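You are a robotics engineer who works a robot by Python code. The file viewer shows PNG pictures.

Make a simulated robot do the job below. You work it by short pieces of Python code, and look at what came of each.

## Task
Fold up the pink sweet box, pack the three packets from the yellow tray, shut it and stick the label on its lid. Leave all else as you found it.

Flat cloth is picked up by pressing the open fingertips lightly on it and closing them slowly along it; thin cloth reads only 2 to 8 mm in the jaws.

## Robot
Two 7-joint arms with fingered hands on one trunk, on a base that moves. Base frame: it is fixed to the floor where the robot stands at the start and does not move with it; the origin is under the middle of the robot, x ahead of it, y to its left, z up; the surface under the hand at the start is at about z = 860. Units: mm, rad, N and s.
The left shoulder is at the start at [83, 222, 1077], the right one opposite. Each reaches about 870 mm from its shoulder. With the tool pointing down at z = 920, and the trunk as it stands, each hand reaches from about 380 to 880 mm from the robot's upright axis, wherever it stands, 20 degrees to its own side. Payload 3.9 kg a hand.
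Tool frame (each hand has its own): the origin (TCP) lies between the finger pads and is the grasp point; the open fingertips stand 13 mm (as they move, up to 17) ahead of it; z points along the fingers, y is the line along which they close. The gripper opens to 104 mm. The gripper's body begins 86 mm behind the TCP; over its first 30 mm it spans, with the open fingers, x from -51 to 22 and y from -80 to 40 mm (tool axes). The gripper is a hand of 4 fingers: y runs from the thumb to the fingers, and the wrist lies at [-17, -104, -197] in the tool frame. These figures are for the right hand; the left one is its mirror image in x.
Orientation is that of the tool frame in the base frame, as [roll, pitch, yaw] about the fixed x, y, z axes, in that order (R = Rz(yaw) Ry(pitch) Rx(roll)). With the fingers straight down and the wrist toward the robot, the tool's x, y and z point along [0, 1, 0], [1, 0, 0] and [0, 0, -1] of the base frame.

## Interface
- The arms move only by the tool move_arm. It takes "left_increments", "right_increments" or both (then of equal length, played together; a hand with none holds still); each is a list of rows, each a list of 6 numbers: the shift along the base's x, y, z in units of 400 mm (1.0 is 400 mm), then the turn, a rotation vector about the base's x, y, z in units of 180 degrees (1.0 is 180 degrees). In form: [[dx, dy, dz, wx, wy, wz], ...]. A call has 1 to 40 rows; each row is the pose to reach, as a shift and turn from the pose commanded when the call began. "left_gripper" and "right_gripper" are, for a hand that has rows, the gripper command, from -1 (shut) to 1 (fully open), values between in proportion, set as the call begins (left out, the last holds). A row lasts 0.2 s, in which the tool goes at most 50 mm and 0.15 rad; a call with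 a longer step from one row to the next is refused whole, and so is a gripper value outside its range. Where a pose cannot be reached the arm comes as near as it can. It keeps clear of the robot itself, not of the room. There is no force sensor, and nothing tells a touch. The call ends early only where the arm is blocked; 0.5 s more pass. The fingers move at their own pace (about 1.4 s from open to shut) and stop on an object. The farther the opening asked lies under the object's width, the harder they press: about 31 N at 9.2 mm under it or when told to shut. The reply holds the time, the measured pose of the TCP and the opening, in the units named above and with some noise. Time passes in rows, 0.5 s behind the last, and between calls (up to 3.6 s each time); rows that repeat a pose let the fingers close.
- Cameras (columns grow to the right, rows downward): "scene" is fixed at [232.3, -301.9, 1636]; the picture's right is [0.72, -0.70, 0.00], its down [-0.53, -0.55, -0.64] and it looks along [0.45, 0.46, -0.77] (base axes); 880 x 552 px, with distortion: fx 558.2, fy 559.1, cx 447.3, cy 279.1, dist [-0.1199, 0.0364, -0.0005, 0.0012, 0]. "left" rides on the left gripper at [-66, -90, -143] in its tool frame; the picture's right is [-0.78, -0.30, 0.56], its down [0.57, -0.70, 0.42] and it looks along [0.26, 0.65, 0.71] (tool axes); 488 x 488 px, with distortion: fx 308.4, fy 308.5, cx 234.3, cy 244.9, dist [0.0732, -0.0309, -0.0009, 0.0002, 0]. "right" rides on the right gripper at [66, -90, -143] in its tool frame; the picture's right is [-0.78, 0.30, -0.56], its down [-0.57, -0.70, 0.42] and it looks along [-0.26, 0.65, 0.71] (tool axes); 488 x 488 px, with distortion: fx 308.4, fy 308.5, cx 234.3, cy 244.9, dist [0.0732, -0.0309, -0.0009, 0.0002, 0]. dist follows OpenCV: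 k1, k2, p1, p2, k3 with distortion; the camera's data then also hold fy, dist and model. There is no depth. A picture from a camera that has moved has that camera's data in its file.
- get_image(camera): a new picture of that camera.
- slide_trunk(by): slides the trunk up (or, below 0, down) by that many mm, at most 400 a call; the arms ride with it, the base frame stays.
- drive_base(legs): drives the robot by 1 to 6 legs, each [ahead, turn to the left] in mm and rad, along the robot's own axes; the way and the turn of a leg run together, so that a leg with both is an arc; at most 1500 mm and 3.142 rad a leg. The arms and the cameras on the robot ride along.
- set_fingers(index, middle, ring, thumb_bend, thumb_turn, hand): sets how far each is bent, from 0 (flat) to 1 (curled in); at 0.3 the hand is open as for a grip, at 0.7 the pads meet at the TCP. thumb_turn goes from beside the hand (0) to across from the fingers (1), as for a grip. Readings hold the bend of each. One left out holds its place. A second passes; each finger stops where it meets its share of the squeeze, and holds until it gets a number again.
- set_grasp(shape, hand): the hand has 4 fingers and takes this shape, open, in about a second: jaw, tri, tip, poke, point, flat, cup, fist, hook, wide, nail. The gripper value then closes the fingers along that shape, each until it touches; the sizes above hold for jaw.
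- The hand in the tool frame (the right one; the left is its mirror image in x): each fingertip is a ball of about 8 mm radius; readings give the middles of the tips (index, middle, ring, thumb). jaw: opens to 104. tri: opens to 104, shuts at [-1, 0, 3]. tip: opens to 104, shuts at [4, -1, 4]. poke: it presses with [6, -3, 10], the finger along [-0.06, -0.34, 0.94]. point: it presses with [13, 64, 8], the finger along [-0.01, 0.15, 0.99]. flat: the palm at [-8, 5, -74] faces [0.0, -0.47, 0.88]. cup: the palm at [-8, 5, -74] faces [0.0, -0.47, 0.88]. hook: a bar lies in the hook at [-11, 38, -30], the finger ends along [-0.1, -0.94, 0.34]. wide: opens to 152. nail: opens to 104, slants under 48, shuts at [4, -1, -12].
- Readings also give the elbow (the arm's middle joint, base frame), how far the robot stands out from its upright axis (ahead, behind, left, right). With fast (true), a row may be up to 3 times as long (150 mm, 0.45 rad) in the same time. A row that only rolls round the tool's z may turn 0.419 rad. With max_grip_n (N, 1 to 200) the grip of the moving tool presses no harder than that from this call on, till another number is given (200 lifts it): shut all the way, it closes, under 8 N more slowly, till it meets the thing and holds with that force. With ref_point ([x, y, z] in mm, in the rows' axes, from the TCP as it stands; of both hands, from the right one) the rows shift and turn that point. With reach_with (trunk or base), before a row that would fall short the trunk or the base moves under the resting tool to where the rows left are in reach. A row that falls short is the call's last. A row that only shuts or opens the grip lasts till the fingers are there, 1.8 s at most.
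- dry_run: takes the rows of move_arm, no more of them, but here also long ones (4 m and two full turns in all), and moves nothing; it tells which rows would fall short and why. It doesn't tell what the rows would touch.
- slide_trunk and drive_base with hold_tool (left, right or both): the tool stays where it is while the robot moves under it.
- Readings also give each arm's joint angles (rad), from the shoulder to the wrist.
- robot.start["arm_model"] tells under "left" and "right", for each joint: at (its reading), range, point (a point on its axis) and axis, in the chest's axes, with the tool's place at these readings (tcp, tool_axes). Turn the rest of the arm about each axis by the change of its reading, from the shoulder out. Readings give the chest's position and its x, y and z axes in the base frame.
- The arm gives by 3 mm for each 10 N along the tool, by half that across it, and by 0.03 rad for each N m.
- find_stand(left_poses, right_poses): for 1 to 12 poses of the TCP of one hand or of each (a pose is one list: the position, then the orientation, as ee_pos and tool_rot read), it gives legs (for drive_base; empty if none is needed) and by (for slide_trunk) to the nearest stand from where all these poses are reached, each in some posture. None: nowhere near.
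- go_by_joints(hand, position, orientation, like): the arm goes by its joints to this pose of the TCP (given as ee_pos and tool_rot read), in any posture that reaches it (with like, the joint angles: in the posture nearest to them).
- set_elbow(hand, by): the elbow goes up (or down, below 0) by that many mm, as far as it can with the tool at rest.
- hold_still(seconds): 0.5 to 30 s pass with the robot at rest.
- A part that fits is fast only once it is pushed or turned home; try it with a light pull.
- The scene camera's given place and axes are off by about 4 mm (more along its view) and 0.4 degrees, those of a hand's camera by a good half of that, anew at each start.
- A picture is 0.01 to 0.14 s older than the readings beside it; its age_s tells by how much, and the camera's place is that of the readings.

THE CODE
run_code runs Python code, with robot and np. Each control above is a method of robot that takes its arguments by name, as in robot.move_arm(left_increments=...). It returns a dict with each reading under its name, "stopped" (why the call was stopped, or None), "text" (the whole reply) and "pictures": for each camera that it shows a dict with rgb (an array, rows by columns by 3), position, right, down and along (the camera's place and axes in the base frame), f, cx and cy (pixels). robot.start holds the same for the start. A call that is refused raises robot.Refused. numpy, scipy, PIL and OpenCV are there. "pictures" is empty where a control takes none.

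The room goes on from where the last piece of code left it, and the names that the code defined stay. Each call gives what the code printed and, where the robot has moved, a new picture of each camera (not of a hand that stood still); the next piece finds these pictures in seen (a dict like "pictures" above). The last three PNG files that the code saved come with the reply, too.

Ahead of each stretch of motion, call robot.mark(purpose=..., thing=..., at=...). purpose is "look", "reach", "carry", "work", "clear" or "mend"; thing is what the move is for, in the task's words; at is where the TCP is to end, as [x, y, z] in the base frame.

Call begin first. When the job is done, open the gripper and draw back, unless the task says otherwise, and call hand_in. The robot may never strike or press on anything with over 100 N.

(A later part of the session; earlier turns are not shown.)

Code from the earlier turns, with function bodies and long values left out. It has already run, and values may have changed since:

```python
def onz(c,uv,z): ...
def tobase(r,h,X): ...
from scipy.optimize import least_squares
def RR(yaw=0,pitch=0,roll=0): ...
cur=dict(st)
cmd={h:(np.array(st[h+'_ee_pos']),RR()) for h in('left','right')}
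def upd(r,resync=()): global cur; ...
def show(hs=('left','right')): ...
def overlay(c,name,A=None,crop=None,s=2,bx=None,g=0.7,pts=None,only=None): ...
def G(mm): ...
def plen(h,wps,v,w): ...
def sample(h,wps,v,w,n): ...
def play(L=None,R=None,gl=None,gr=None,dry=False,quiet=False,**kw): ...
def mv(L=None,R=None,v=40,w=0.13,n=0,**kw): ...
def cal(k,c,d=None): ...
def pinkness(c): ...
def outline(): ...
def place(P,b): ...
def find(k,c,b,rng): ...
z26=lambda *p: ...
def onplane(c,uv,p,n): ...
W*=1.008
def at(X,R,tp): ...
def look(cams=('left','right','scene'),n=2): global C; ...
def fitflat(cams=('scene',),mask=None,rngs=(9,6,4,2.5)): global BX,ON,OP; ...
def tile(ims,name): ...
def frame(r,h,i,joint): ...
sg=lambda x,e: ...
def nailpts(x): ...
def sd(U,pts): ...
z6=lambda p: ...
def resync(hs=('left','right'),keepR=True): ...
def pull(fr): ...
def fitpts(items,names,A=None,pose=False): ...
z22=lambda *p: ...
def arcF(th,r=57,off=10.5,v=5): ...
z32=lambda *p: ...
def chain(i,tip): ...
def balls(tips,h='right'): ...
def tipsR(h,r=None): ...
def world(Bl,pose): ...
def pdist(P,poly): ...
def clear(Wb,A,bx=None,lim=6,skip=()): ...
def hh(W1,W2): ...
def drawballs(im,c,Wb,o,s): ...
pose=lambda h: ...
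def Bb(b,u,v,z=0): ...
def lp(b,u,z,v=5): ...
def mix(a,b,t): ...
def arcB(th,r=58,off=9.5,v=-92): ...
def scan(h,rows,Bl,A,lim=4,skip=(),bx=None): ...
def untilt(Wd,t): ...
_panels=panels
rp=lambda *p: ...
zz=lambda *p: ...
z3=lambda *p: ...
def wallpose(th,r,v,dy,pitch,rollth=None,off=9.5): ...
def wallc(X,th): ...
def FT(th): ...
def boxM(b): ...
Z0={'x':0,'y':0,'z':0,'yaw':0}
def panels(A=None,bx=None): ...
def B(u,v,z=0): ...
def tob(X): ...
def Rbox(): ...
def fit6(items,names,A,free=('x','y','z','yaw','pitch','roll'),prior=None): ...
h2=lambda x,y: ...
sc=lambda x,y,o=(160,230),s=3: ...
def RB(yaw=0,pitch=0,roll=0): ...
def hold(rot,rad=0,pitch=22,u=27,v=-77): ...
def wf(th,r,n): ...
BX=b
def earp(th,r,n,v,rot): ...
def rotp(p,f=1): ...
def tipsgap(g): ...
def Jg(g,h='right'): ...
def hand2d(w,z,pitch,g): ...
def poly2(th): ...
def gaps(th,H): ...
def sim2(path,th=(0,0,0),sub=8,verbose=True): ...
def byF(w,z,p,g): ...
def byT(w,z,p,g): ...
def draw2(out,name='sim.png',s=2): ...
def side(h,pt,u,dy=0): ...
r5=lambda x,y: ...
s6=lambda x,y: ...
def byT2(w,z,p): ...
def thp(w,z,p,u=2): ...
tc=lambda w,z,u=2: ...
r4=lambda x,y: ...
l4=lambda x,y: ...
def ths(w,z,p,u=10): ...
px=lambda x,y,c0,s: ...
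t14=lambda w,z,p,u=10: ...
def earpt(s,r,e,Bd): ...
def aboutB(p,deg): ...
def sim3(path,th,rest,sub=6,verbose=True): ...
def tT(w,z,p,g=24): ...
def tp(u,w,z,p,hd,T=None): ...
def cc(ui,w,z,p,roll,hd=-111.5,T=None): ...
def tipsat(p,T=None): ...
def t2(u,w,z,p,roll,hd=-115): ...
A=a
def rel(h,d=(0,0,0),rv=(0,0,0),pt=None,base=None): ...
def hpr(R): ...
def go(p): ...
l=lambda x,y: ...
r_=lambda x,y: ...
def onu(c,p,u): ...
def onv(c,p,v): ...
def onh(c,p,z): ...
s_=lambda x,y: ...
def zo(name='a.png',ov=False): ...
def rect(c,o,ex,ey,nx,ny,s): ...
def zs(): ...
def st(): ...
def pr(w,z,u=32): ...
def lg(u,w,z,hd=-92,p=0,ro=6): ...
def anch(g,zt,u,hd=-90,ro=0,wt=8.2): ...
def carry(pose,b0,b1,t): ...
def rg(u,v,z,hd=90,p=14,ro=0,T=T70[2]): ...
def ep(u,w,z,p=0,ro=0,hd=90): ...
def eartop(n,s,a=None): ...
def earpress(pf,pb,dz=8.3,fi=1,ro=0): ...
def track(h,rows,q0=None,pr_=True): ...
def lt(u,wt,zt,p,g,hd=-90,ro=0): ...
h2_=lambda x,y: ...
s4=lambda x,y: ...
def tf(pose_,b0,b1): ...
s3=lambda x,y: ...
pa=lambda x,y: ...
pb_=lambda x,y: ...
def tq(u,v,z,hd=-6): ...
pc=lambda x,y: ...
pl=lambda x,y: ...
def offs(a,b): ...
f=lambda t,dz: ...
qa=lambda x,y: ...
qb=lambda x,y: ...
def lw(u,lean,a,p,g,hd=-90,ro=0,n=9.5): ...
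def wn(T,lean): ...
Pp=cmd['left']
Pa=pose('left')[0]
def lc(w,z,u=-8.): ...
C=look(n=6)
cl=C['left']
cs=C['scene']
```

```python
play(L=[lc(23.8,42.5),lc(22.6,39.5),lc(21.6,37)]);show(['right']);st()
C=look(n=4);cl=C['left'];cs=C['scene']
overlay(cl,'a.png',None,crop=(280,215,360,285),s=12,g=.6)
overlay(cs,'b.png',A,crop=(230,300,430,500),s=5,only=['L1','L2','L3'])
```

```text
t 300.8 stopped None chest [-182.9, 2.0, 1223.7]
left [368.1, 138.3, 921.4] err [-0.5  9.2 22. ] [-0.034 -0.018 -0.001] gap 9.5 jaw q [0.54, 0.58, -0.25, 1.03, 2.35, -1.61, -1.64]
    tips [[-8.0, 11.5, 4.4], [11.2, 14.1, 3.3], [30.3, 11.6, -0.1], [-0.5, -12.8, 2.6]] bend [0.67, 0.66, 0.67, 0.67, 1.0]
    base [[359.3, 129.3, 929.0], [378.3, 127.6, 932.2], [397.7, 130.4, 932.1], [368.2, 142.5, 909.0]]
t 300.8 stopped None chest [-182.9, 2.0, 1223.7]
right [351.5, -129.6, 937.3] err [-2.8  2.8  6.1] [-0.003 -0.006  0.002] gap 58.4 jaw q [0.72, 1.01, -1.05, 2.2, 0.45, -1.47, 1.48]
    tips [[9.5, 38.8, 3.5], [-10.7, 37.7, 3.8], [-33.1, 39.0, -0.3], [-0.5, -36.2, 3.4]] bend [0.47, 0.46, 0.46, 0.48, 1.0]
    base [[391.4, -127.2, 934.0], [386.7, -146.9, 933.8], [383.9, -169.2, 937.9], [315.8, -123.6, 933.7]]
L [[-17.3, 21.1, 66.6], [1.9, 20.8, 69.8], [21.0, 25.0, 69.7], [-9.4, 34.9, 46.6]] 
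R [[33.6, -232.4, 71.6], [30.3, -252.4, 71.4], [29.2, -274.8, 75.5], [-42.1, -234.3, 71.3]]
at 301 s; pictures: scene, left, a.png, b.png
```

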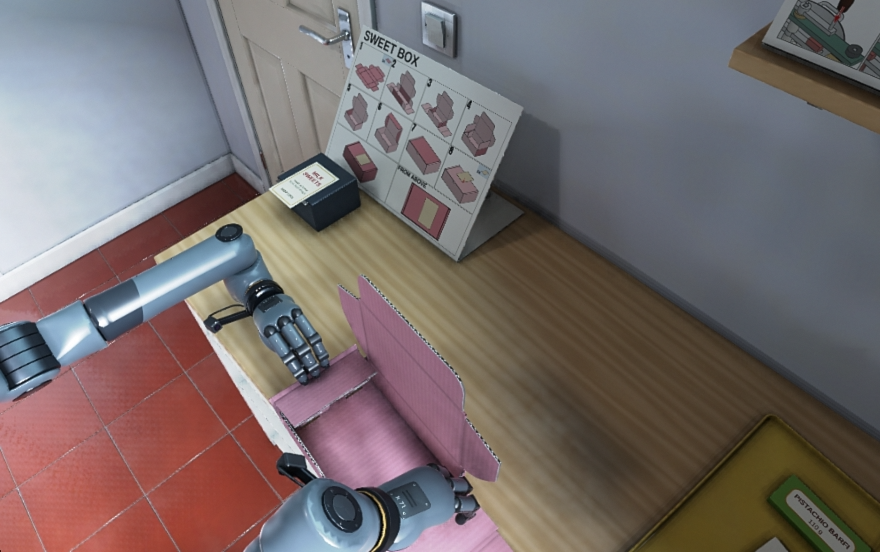

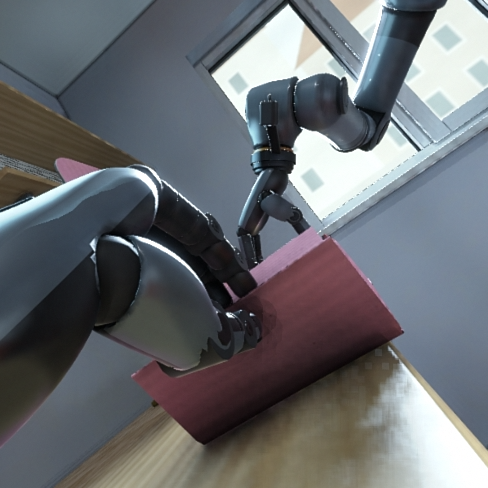

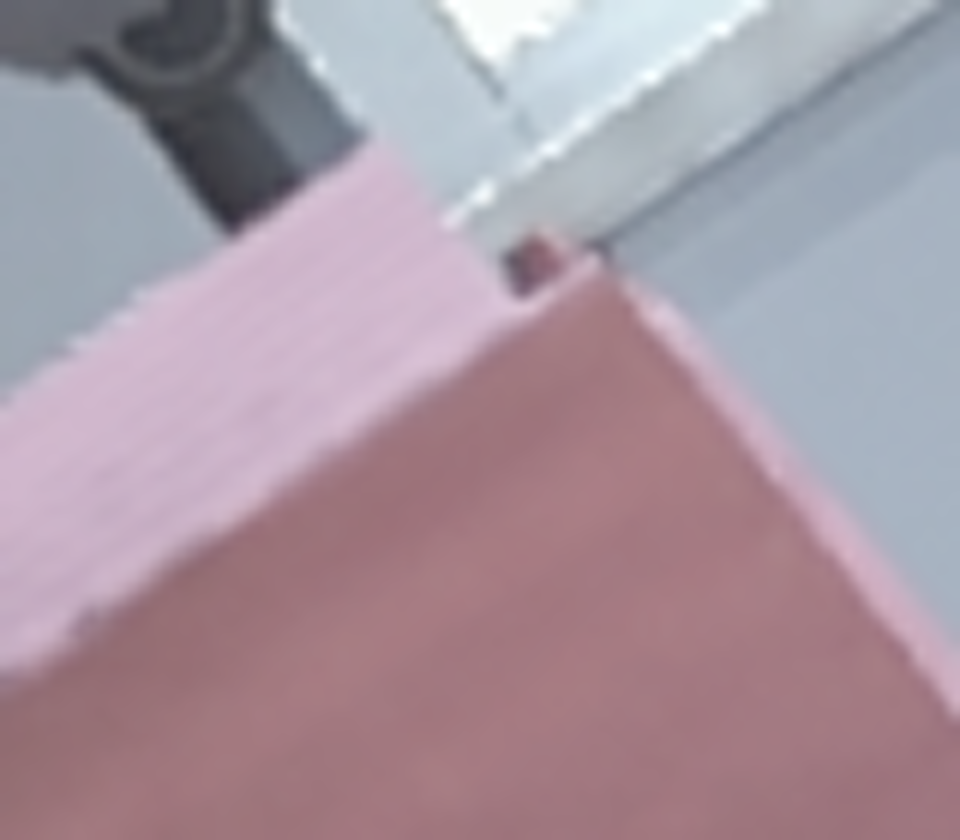

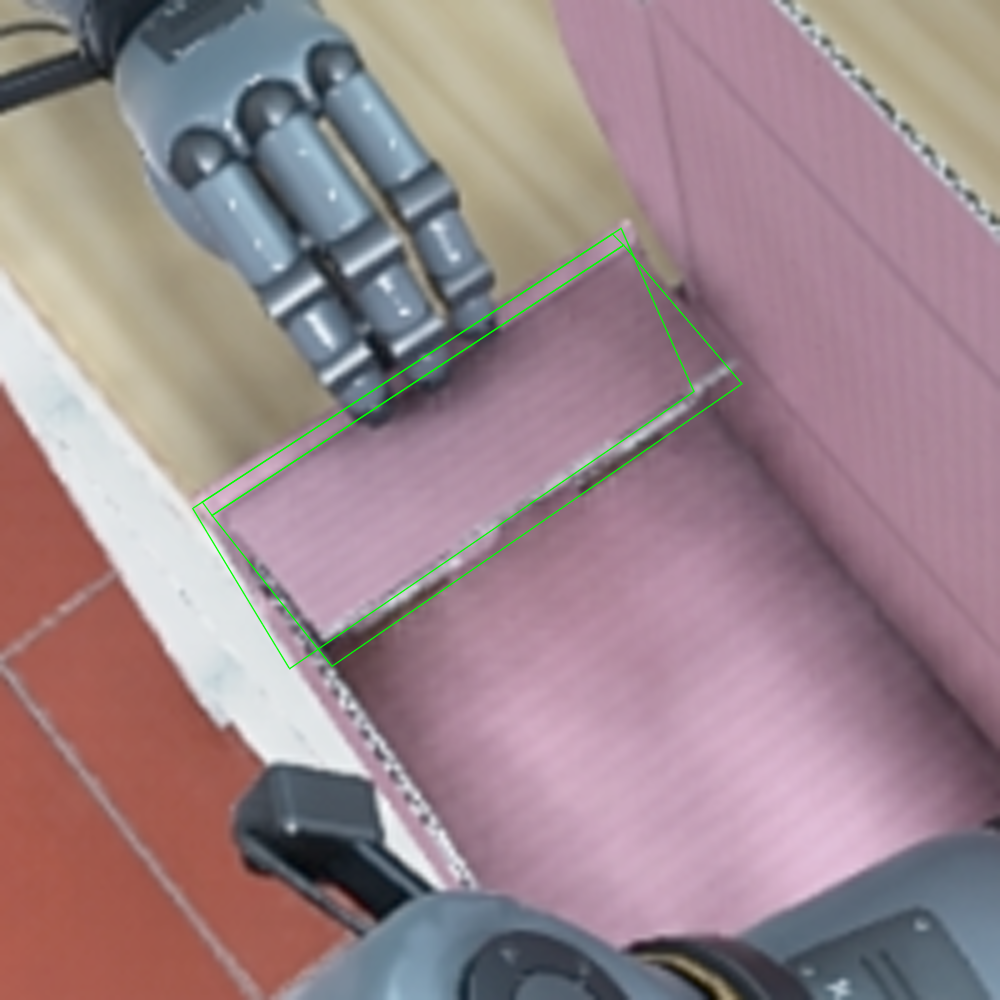

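```python
play(L=[lc(24,46),lc(27,57),lc(29,66),lc(28,71)],quiet=True)
robot.mark(purpose='work',thing="stand the sweet box's left wall up again",at=[float(v) for v in lw(-8,2,54,54,44)[0]])
Pw=lw(-8,2,54,54,44);P0=cmd['left']
wp=[lw(-8,19,57,58,26),lw(-8,13,54,57,44),Pw]
rows=[lw(-8,21,61,58,16),lw(-8,19,57,58,30),lw(-8,14,54,57,44),lw(-8,8,54,55,44),lw(-8,4,54,54,44),Pw]
play(L=rows,gl=44);show(['right']);st()
C=look(n=3);cl=C['left'];cs=C['scene'];A.update(L1=88.,L2=60.,L3=10.)
overlay(cl,'a.png',A,s=2,g=.6,only=['L1','L2','L3'])
overlay(cs,'b.png',A,crop=(230,300,430,500),s=5,only=['L1','L2','L3'])
overlay(C['right'],'c.png',None,crop=(110,190,310,488),s=3,g=1)
```

```text
t 304.1 stopped None chest [-178.6, -0.5, 1221.5]
left [367.1, 101.7, 944.9] err [ 0.5 -1.2  1.7] [ 0.008  0.013 -0.008] gap 45.3 jaw q [0.5, 0.65, -0.31, 1.3, 2.31, -1.43, -1.48]
    tips [[-10.3, 30.5, 3.5], [11.1, 30.6, 3.9], [31.8, 29.8, -0.1], [-0.3, -32.0, 3.1]] bend [0.53, 0.53, 0.53, 0.52, 1.0]
    base [[355.5, 81.7, 967.5], [376.8, 79.6, 967.1], [397.7, 81.6, 968.5], [367.8, 118.2, 917.3]]
t 304.1 stopped None chest [-178.6, -0.5, 1221.5]
right [356.0, -131.7, 937.3] err [1.7 0.7 6.1] [-0.001  0.002  0.003] gap 61.4 jaw q [0.72, 1.01, -1.04, 2.21, 0.47, -1.48, 1.48]
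    tips [[11.1, 38.7, 3.8], [-11.6, 38.5, 3.8], [-33.1, 39.0, -0.3], [0.1, -40.6, 3.4]] bend [0.47, 0.46, 0.46, 0.46, 1.0]
    base [[396.1, -127.7, 933.4], [391.8, -150.0, 933.5], [388.5, -171.2, 937.6], [316.1, -124.3, 934.0]]
L [[-17.6, -26.7, 105.1], [3.8, -27.2, 104.7], [24.6, -23.7, 106.1], [-8.0, 10.6, 54.9]] 
R [[38.2, -232.5, 71.0], [35.6, -255.1, 71.1], [33.8, -276.5, 75.2], [-41.8, -235.0, 71.6]]
at 304 s; pictures: scene, right, left, a.png, b.png, c.png
```

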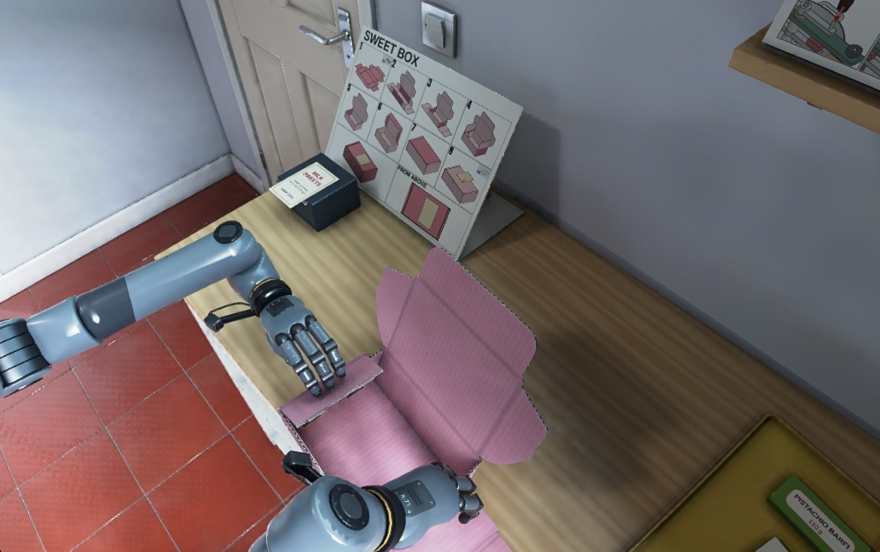

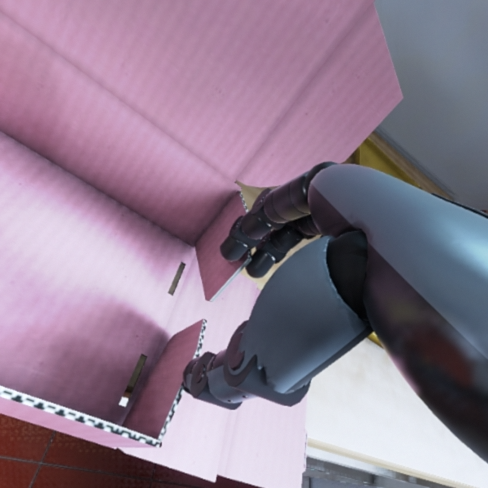

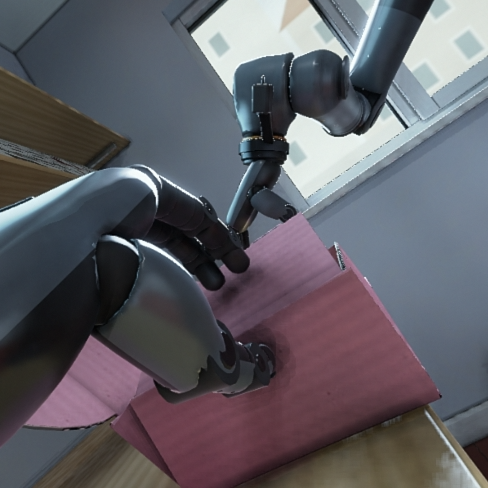

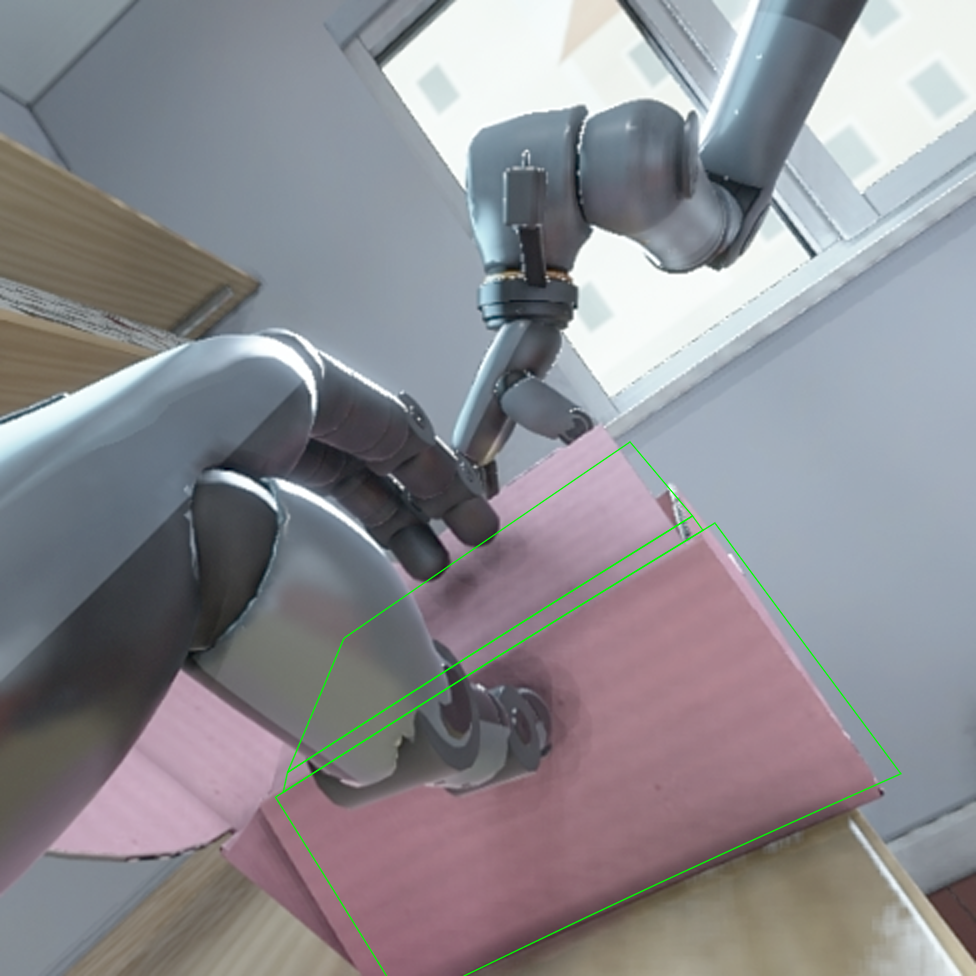

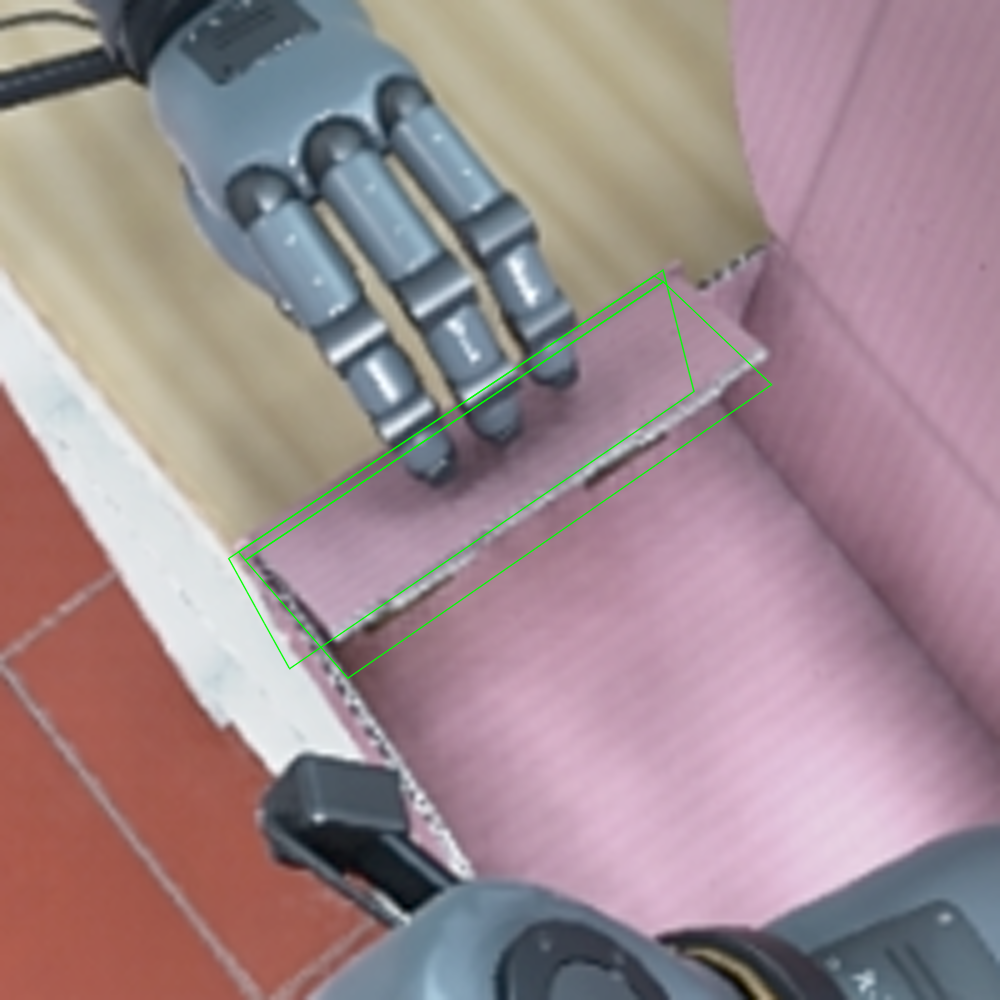

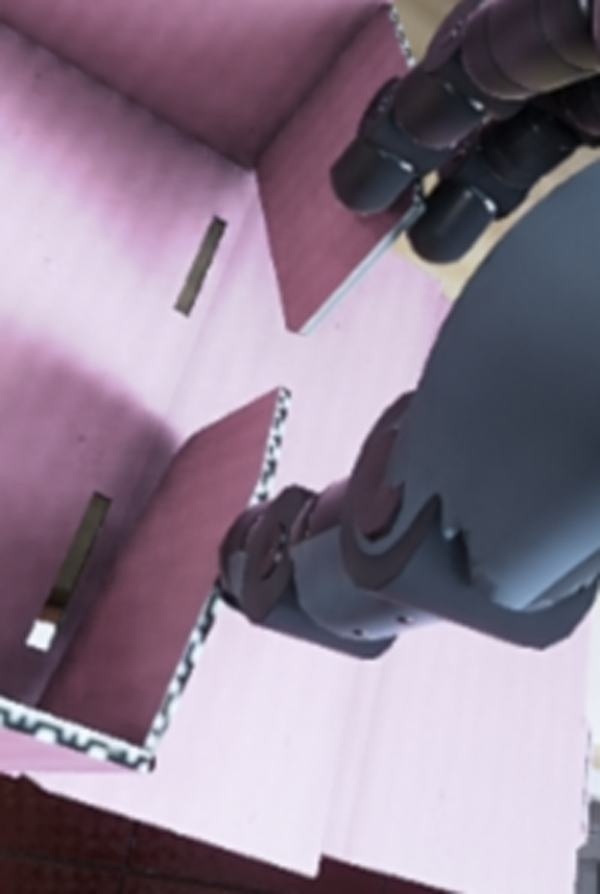

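```python
C=look(n=4);cr=C['right'];cl=C['left'];cs=C['scene']
overlay(cr,'a.png',None,crop=(140,160,320,340),s=6,g=1,pts=tobase(cur,'right',cur['right_fingertips']))
overlay(cs,'b.png',None,crop=(330,230,570,490),s=4,g=1)
```

```text
at 304 s; pictures: a.png, b.png
```

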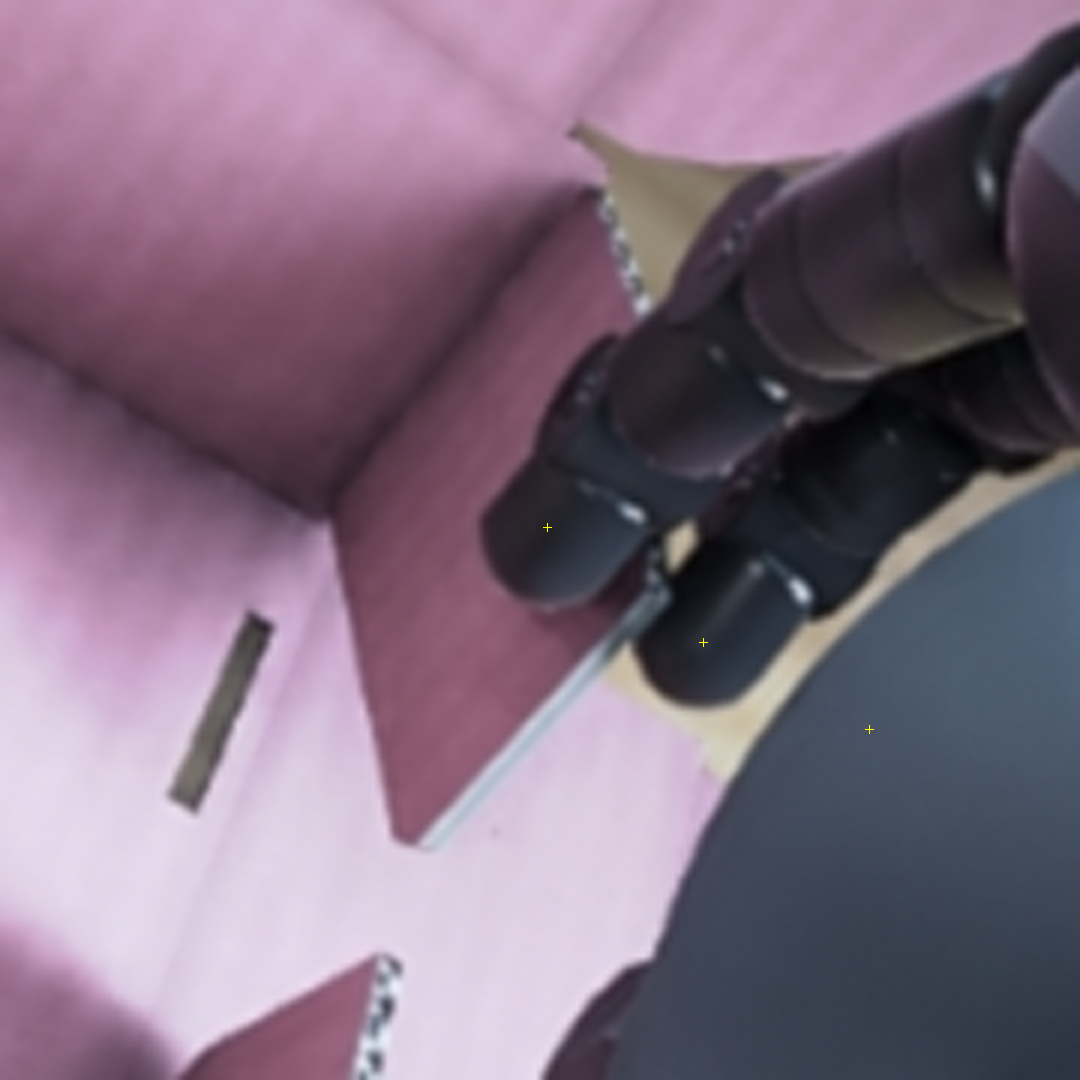

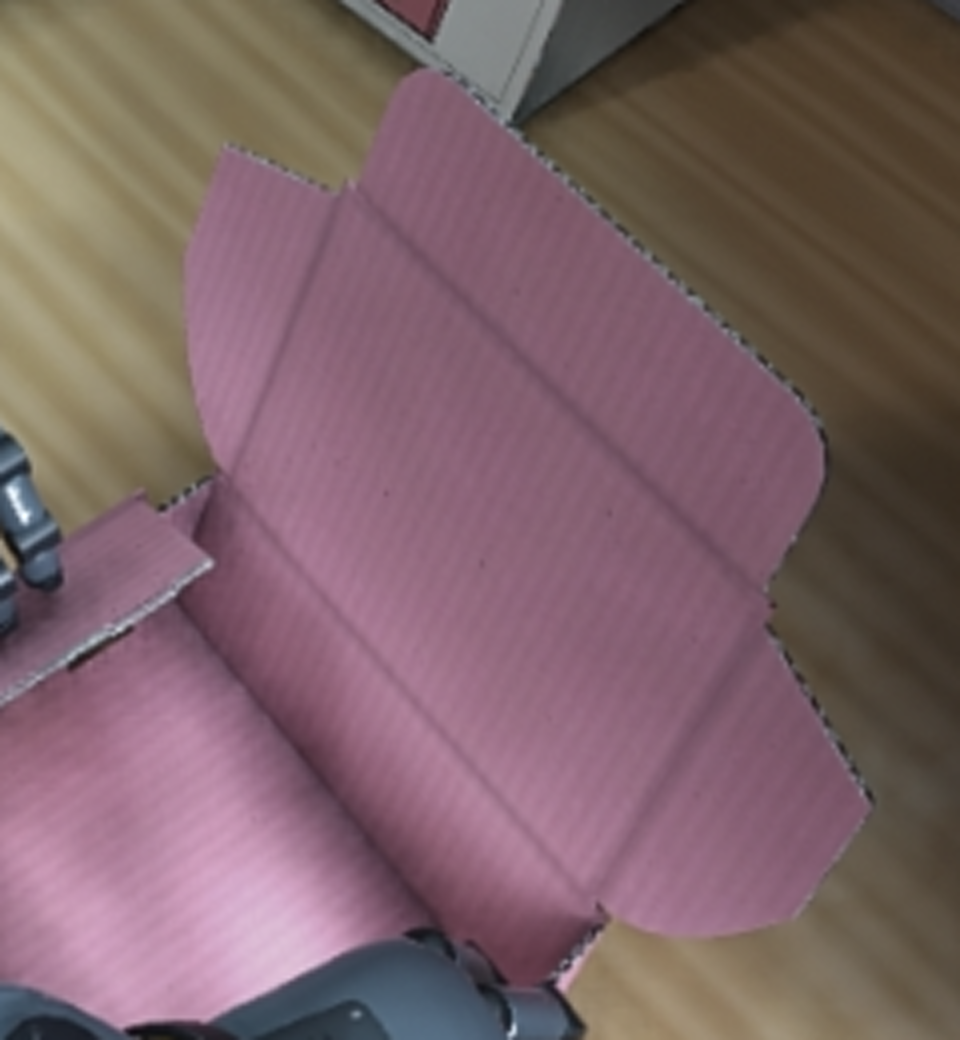

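```python
pa=lambda x,y:px(x,y,(140,160),6);p3_=lambda x,y:px(x,y,(110,190),3);sq=lambda x,y:px(x,y,(330,230),4)
items=[(cr,'BR',5,pa(600,190)),(cr,'BR',3,pa(660,592)),(cr,'BR',2,pa(428,848)),(cr,'BR',0,pa(330,518)),(cr,'FR',3,pa(388,958)),(cr,'FR',5,p3_(152,757)),(cr,'R1',1,p3_(317,875)),(cr,'R1',2,pa(705,740)),(cr,'FR',2,pa(205,1048)),
(cs,'DL',5,sq(226,146)),(cs,'DR',5,sq(872,800))]
a2,b2=fit6(items,['F','B','FR','BR','lid'],dict(A,B=66.,BR=72.),free=('x','y','yaw'),prior={'F':(91,1)})
P=panels(a2,b2);M,t=boxM(b2);print(((P['BR']-t)@M).round(1),((P['FR']-t)@M).round(1))
print(((tobase(cur,'right',cur['right_fingertips'])+[1,-1,0]-t)@M).round(1))
```

```text
{'F': 91.6, 'B': 62.9, 'FR': 82.0, 'BR': 77.0, 'lid': 2.8} {'x': 368.4, 'y': -10.1, 'z': 862.4, 'yaw': -5.4, 'pitch': 0.0, 'roll': 0.0} res [1.3 0.4 0.6 1.2 1.2 0.6 2.6 3.5 0.8 0.5 0.5]
[[  74.8 -111.6    2.2]
 [  17.6 -126.4   31.5]
 [  15.9 -127.3   36.8]
 [  35.7 -127.3   75.6]
 [  62.5 -121.9   76.5]
 [ 103.7 -111.6   58.8]] [[ -73.6 -111.6    2.5]
 [  -8.3 -120.8    0.6]
 [  -4.2 -121.4    4.5]
 [  -3.  -121.4   48. ]
 [ -26.4 -118.    61.7]
 [ -71.8 -111.6   66. ]]
[[  39.8 -115.3   71. ]
 [  37.7 -137.9   71.1]
 [  36.4 -159.4   75.2]
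 [ -40.1 -119.5   71.6]]
at 304 s; pictures: none, as the robot has not moved
```

```python
BX.update(x=367.3,y=-8.8,yaw=-4.9);A.update(F=91.,B=63.,FR=82.,BR=77.)
def TT(g): 
    T=tipsgap(g);T[0,0]+=0.3;T[0,2]-=1.3;return T
Xt=tobase(cur,'right',[[0,-39.8,3.4]])[0];tgt=P['BR'][4]+[-1,1,0]+(P['BR'][5]-P['BR'][4])*2/46
def solveR(d,g):
    T=TT(g);return RR(*least_squares(lambda x:RR(x[0],x[1],0)@(T[0]-T[3])/np.linalg.norm(T[0]-T[3])-d/np.linalg.norm(d),[0,0]).x,0)
def gapfor(L): gs=np.arange(10,104,.1);return float(np.interp(L,[np.linalg.norm(TT(g)[0]-TT(g)[3]) for g in gs],gs))
d=tgt+[0,0,8.3]-Xt;g1=gapfor(np.linalg.norm(d));Rh=solveR(d+[0,0,5],g1);Rl=solveR(d,g1);print(Xt,tgt,g1,hpr(Rh),hpr(Rl),hpr(cmd['right'][1]))
Xc=cmd['right'][0]+cmd['right'][1]@[0,-39.8,3.4];Xc1=Xc+[0,0,2.5]
R0_=cmd['right'][1];Rm=RB(hpr(R0_)[0],hpr(Rh)[1]*.6,0);Rm2=RB(hpr(R0_)[0],hpr(Rh)[1],0)
rows=[at(Xc1,RB(hpr(R0_)[0],hpr(Rh)[1]*.3,0),[0,-39.8,3.4]),at(Xc1,Rm,[0,-42,3.4]),at(Xc1,Rm2,[0,-47,3.2]),at(Xc1,Rh,TT(g1)[3]),at(Xc1,Rh,TT(g1)[3])]
robot.mark(purpose='mend',thing='set the index back on the right back ear',at=[float(v) for v in rows[-1][0]])
play(R=rows,gr=g1,max_grip_n=200);st()
C=look(n=3);cr=C['right']
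overlay(cr,'a.png',A,crop=(110,150,330,488),s=4,g=1,pts=tobase(cur,'right',cur['right_fingertips']),only=['FR','BR'])
```

```text
[ 316.83569584 -124.58492184  933.96339357] [ 419.80457263 -136.166143    938.12477884] 87.16362653650611 (np.float64(-7.9278364081986235), np.float64(10.577971720003053), np.float64(0.0)) (np.float64(-7.884077883899664), np.float64(7.853242274697364), np.float64(0.0)) (np.float64(-5.549835235465297), np.float64(0.02703953056992073), np.float64(0.0))
t 305.8 stopped None chest [-178.2, -0.7, 1222.1]
right [363.1, -134.7, 947.4] err [-1.6  1.8  5.5] [ 0.003  0.008 -0.001] gap 88.4 jaw q [0.7, 1.01, -1.11, 2.22, 0.21, -1.49, 1.59]
    tips [[10.6, 43.5, 5.9], [-10.8, 47.3, 4.1], [-33.6, 51.1, -0.5], [0.3, -46.9, 5.2]] bend [0.41, 0.4, 0.37, 0.33, 0.99]
    base [[408.2, -134.1, 949.2], [406.8, -155.8, 951.7], [404.6, -178.7, 956.8], [319.1, -124.3, 934.0]]
L [[-19.9, -25.3, 104.2], [1.7, -25.1, 102.5], [22.2, -21.7, 105.2], [-10.6, 12.1, 54.4]] 
R [[51.5, -236.8, 86.8], [51.9, -258.5, 89.3], [51.6, -281.5, 94.4], [-38.2, -234.6, 71.6]]
at 306 s; pictures: scene, right, a.png
```

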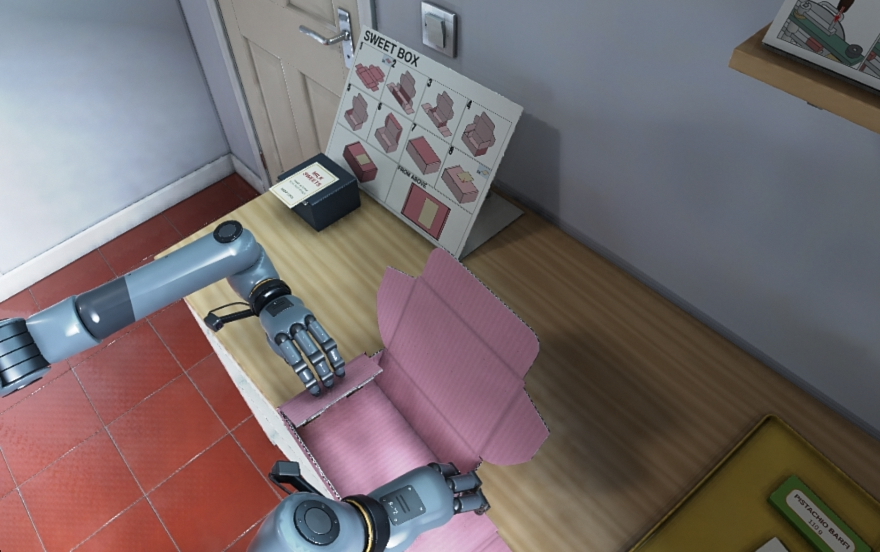

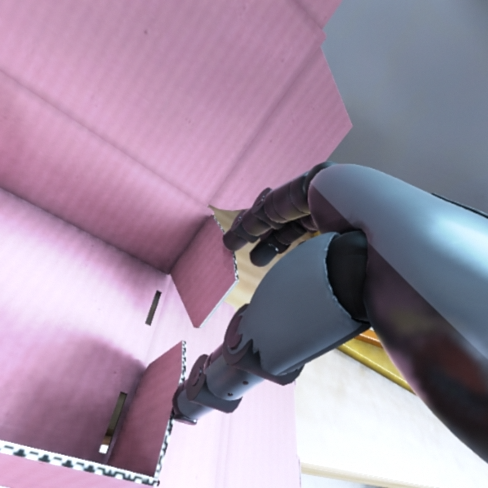

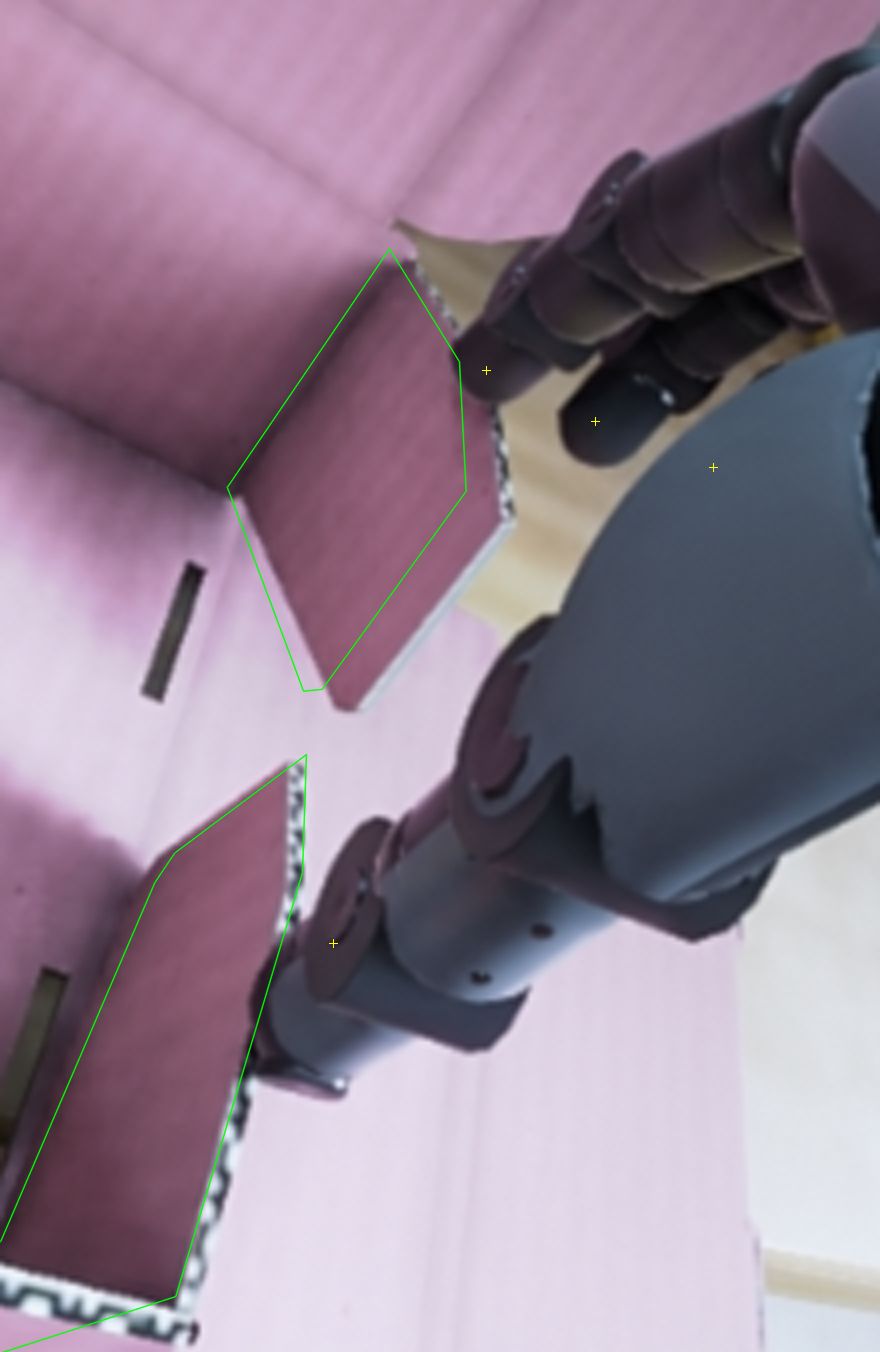

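```python
r=robot.hold_still(seconds=0.5);upd(r);show(['right']);st()
C=look(n=3);cr=C['right']
overlay(cr,'a.png',None,crop=(140,190,300,350),s=7,g=1,pts=tobase(cur,'right',cur['right_fingertips']))
overlay(cr,'b.png',None,crop=(100,330,260,488),s=6,g=1,pts=tobase(cur,'right',cur['right_fingertips']))
```

```text
t 306.3 stopped None chest [-177.2, -0.1, 1222.8]
right [363.5, -136.7, 945.2] err [-1.2 -0.2  3.3] [ 0.002  0.007 -0.002] gap 83.2 jaw q [0.7, 1.01, -1.11, 2.22, 0.21, -1.49, 1.59]
    tips [[12.3, 51.1, 3.5], [-10.8, 51.1, 4.3], [-33.6, 51.1, -0.5], [0.0, -51.8, 2.5]] bend [0.37, 0.37, 0.37, 0.4, 0.98]
    base [[415.9, -136.1, 950.8], [410.8, -158.7, 950.0], [404.9, -180.7, 954.7], [314.2, -125.4, 933.6]]
L [[-19.3, -25.7, 104.1], [2.2, -25.5, 102.4], [22.8, -22.1, 105.1], [-10.1, 11.8, 54.3]] 
R [[59.3, -238.1, 88.4], [56.2, -261.0, 87.6], [52.2, -283.4, 92.3], [-42.9, -236.1, 71.2]]
at 307 s; pictures: scene, right, a.png, b.png
```

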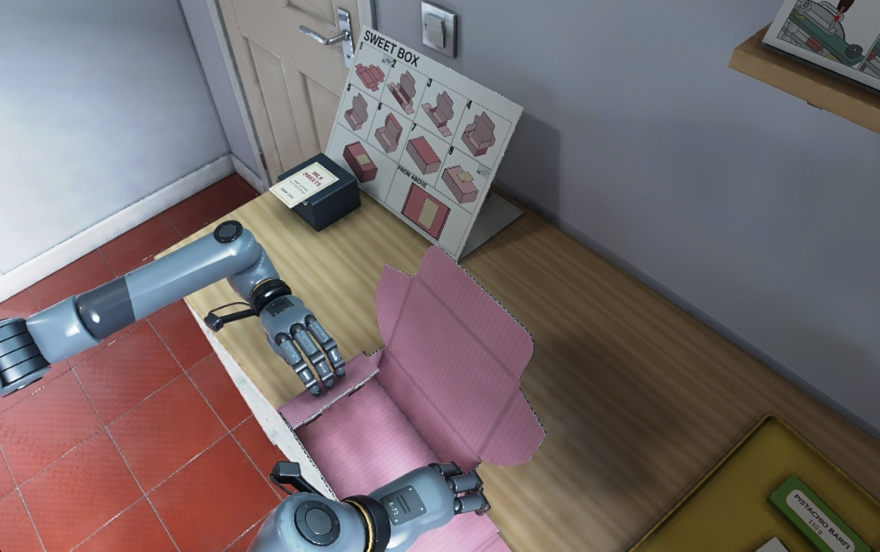

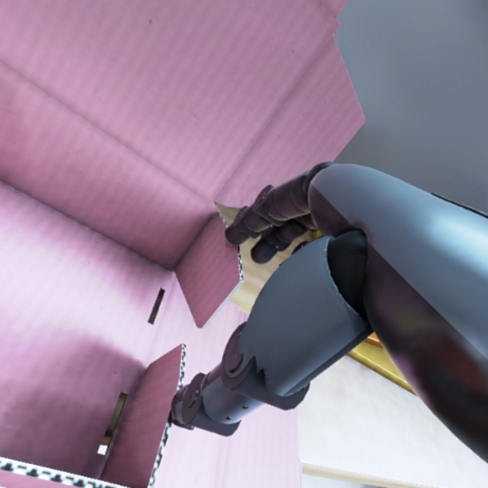

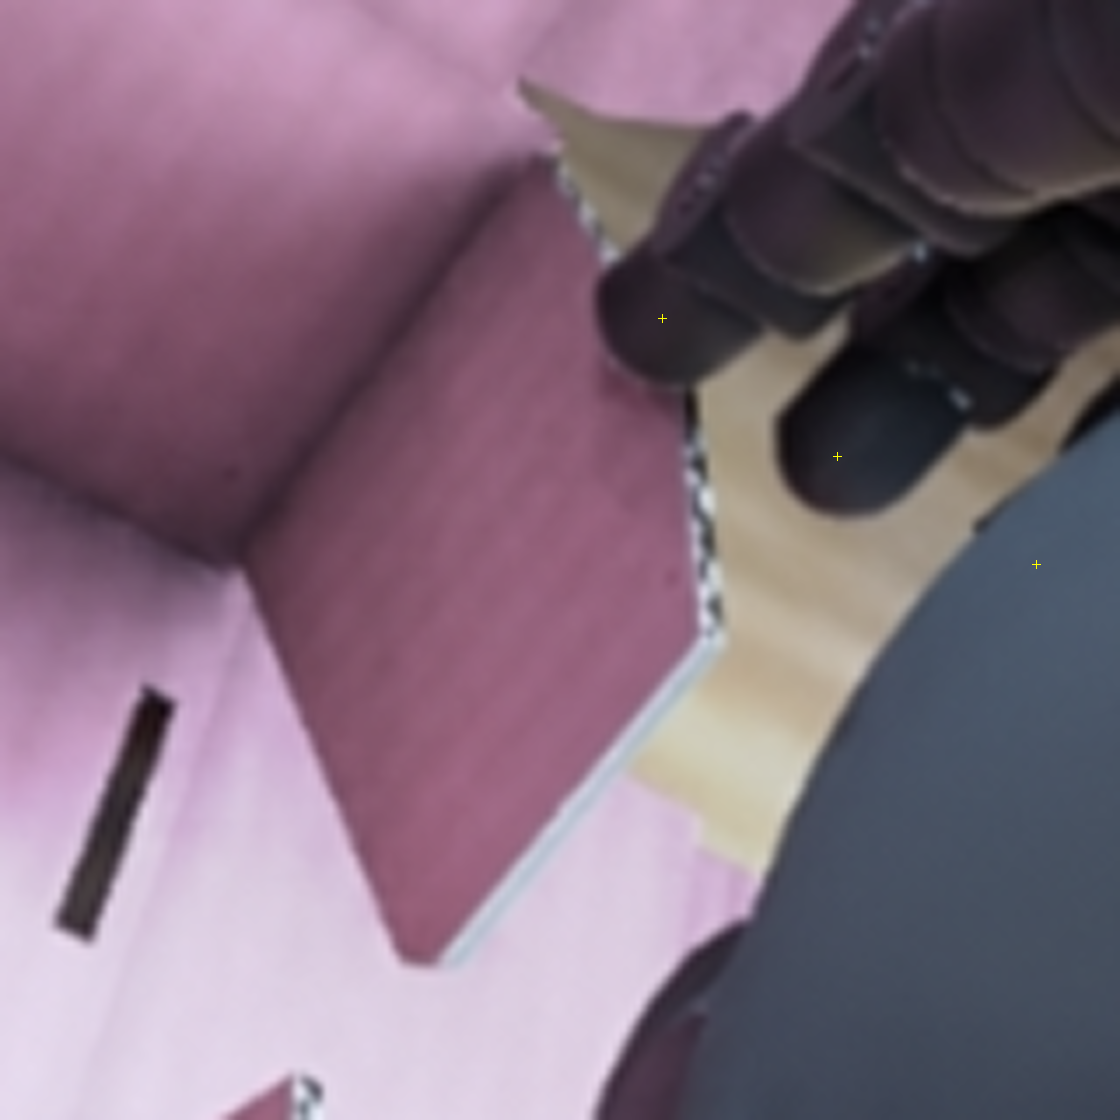

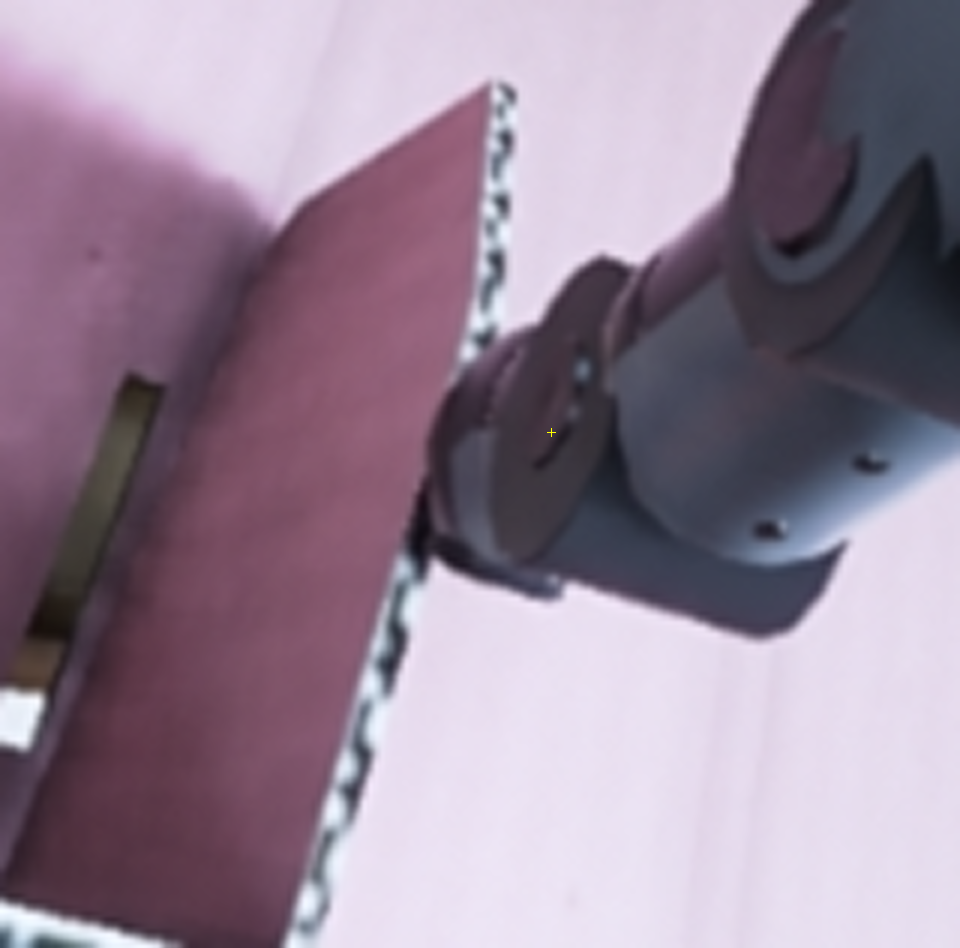

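```python
pa=lambda x,y:px(x,y,(140,190),7);pb_=lambda x,y:px(x,y,(100,330),6)
items=[(cr,'BR',5,pa(545,153)),(cr,'BR',3,pa(712,640)),(cr,'BR',2,pa(447,965)),(cr,'BR',1,pa(410,960)),(cr,'BR',0,pa(245,567)),(cr,'FR',3,pb_(502,84)),(cr,'FR',4,pb_(484,310)),(cr,'R1',2,pa(702,815)),(cr,'FR',2,pb_(303,205))]
a2,b2=fit6(items,['F','B','FR','BR'],dict(A,B=64.,BR=70.),free=('x','y','yaw'),prior={'F':(89,2),'yaw':(-4.7,.7)})
P=panels(a2,b2);M,t=boxM(b2);print(((P['BR']-t)@M).round(1),((P['FR']-t)@M).round(1))
print(((tobase(cur,'right',cur['right_fingertips'])+[1,-1,0]-t)@M).round(1))
print((onz(cr,pa(668,312),950.8)-t)@M)
print([((onz(cr,pb_(*p),926.5)-t)@M).round(1) for p in((312,920),(360,740),(410,570))])
```

```text
{'F': 84.9, 'B': 61.9, 'FR': 92.3, 'BR': 74.1} {'x': 367.3, 'y': -17.1, 'z': 862.4, 'yaw': -5.2, 'pitch': 0.0, 'roll': 0.0} res [6.6 2.5 0.8 1.9 6.3 2.4 5.  6.1 3.8]
[[  74.9 -111.6    2.2]
 [  18.9 -129.6   32.1]
 [  17.4 -130.7   37.5]
 [  37.9 -130.7   75.8]
 [  64.3 -124.2   76.4]
 [ 104.8 -111.6   58.2]] [[ -73.9 -111.6    2.5]
 [  -8.2 -108.9    8.3]
 [  -4.6 -108.8   12.7]
 [  -8.4 -108.8   56. ]
 [ -33.5 -109.7   66.8]
 [ -79.5 -111.6   65.7]]
[[  60.3 -115.    88.4]
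 [  57.3 -138.    87.6]
 [  53.4 -160.4   92.3]
 [ -41.9 -113.6   71.2]]
[[  60.54405189 -114.71598809   88.4       ]]
[array([[ -73. , -105.3,   64.1]]), array([[ -63.1, -105.8,   64.1]]), array([[ -52.4, -106.8,   64.1]])]
at 307 s; pictures: none, as the robot has not moved
```

```python
_panels_old=panels
def panels(A=None,bx=None):
    M,t=boxM(bx or BX);o=_panels(A,Z0)
    for s,n in((1,'L'),(-1,'R')):
        for g in(1,-1): o['slot'+n+str(g)]=np.array([[g*23.5,s*106.5,1],[g*23.5,s*111.2,1],[g*54,s*111.2,1],[g*54,s*106.5,1]])
    return {k:v@M.T+t for k,v in o.items()}
cs=C['scene'];cl=C['left']
it2=items+[(cr,'slotR1',3,pa(147,683)),(cr,'slotR1',2,pa(178,700)),(cr,'slotR1',0,pa(53,925)),(cr,'slotR1',1,pa(93,945)),(cr,'slotR-1',0,pb_(127,373)),(cr,'slotR-1',1,pb_(167,382)),(cr,'slotR-1',2,pb_(28,750))]
a2,b2=fit6(it2,['F','B','FR','BR'],dict(A,B=64.,BR=70.),free=('x','y','yaw'))
a3,b3=fit6(it2,['F','B','FR','BR'],dict(A,B=64.,BR=70.))
overlay(cr,'a.png',a2,crop=(80,150,330,488),s=4,g=1,bx=b2)
overlay(cs,'b.png',dict(a2,L1=87.),crop=(240,230,570,552),s=3,g=1,bx=b2)
print(cr['raw']['position'],pose('right')[0]+pose('right')[1]@[66,-90,-143],cr['raw']['along'],pose('right')[1]@[-.26,.65,.71])
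```

```text
{'F': 83.7, 'B': 61.6, 'FR': 87.5, 'BR': 70.5} {'x': 374.2, 'y': -12.6, 'z': 862.4, 'yaw': -8.4, 'pitch': 0.0, 'roll': 0.0} res [6.5 1.6 0.5 1.5 5.8 1.6 0.5 9.2 4.5 5.6 5.8 3.1 3.  1.8 0.6 4.7]
{'F': 90.5, 'B': 62.0, 'FR': 85.4, 'BR': 71.7} {'x': 368.9, 'y': -10.3, 'z': 867.4, 'yaw': -6.4, 'pitch': -4.5, 'roll': 0.1} res [1.9 1.1 0.8 1.2 1.4 0.6 0.3 1.4 0.3 0.5 0.7 0.4 0.2 0.6 0.5 1.5]
[ 267.7  -45.7 1070.5] [ 267.31919253  -46.88699451 1070.05141697] [ 0.6866 -0.4311 -0.5854] [ 0.68757237 -0.4247164  -0.5840036 ]
at 307 s; pictures: a.png, b.png
```

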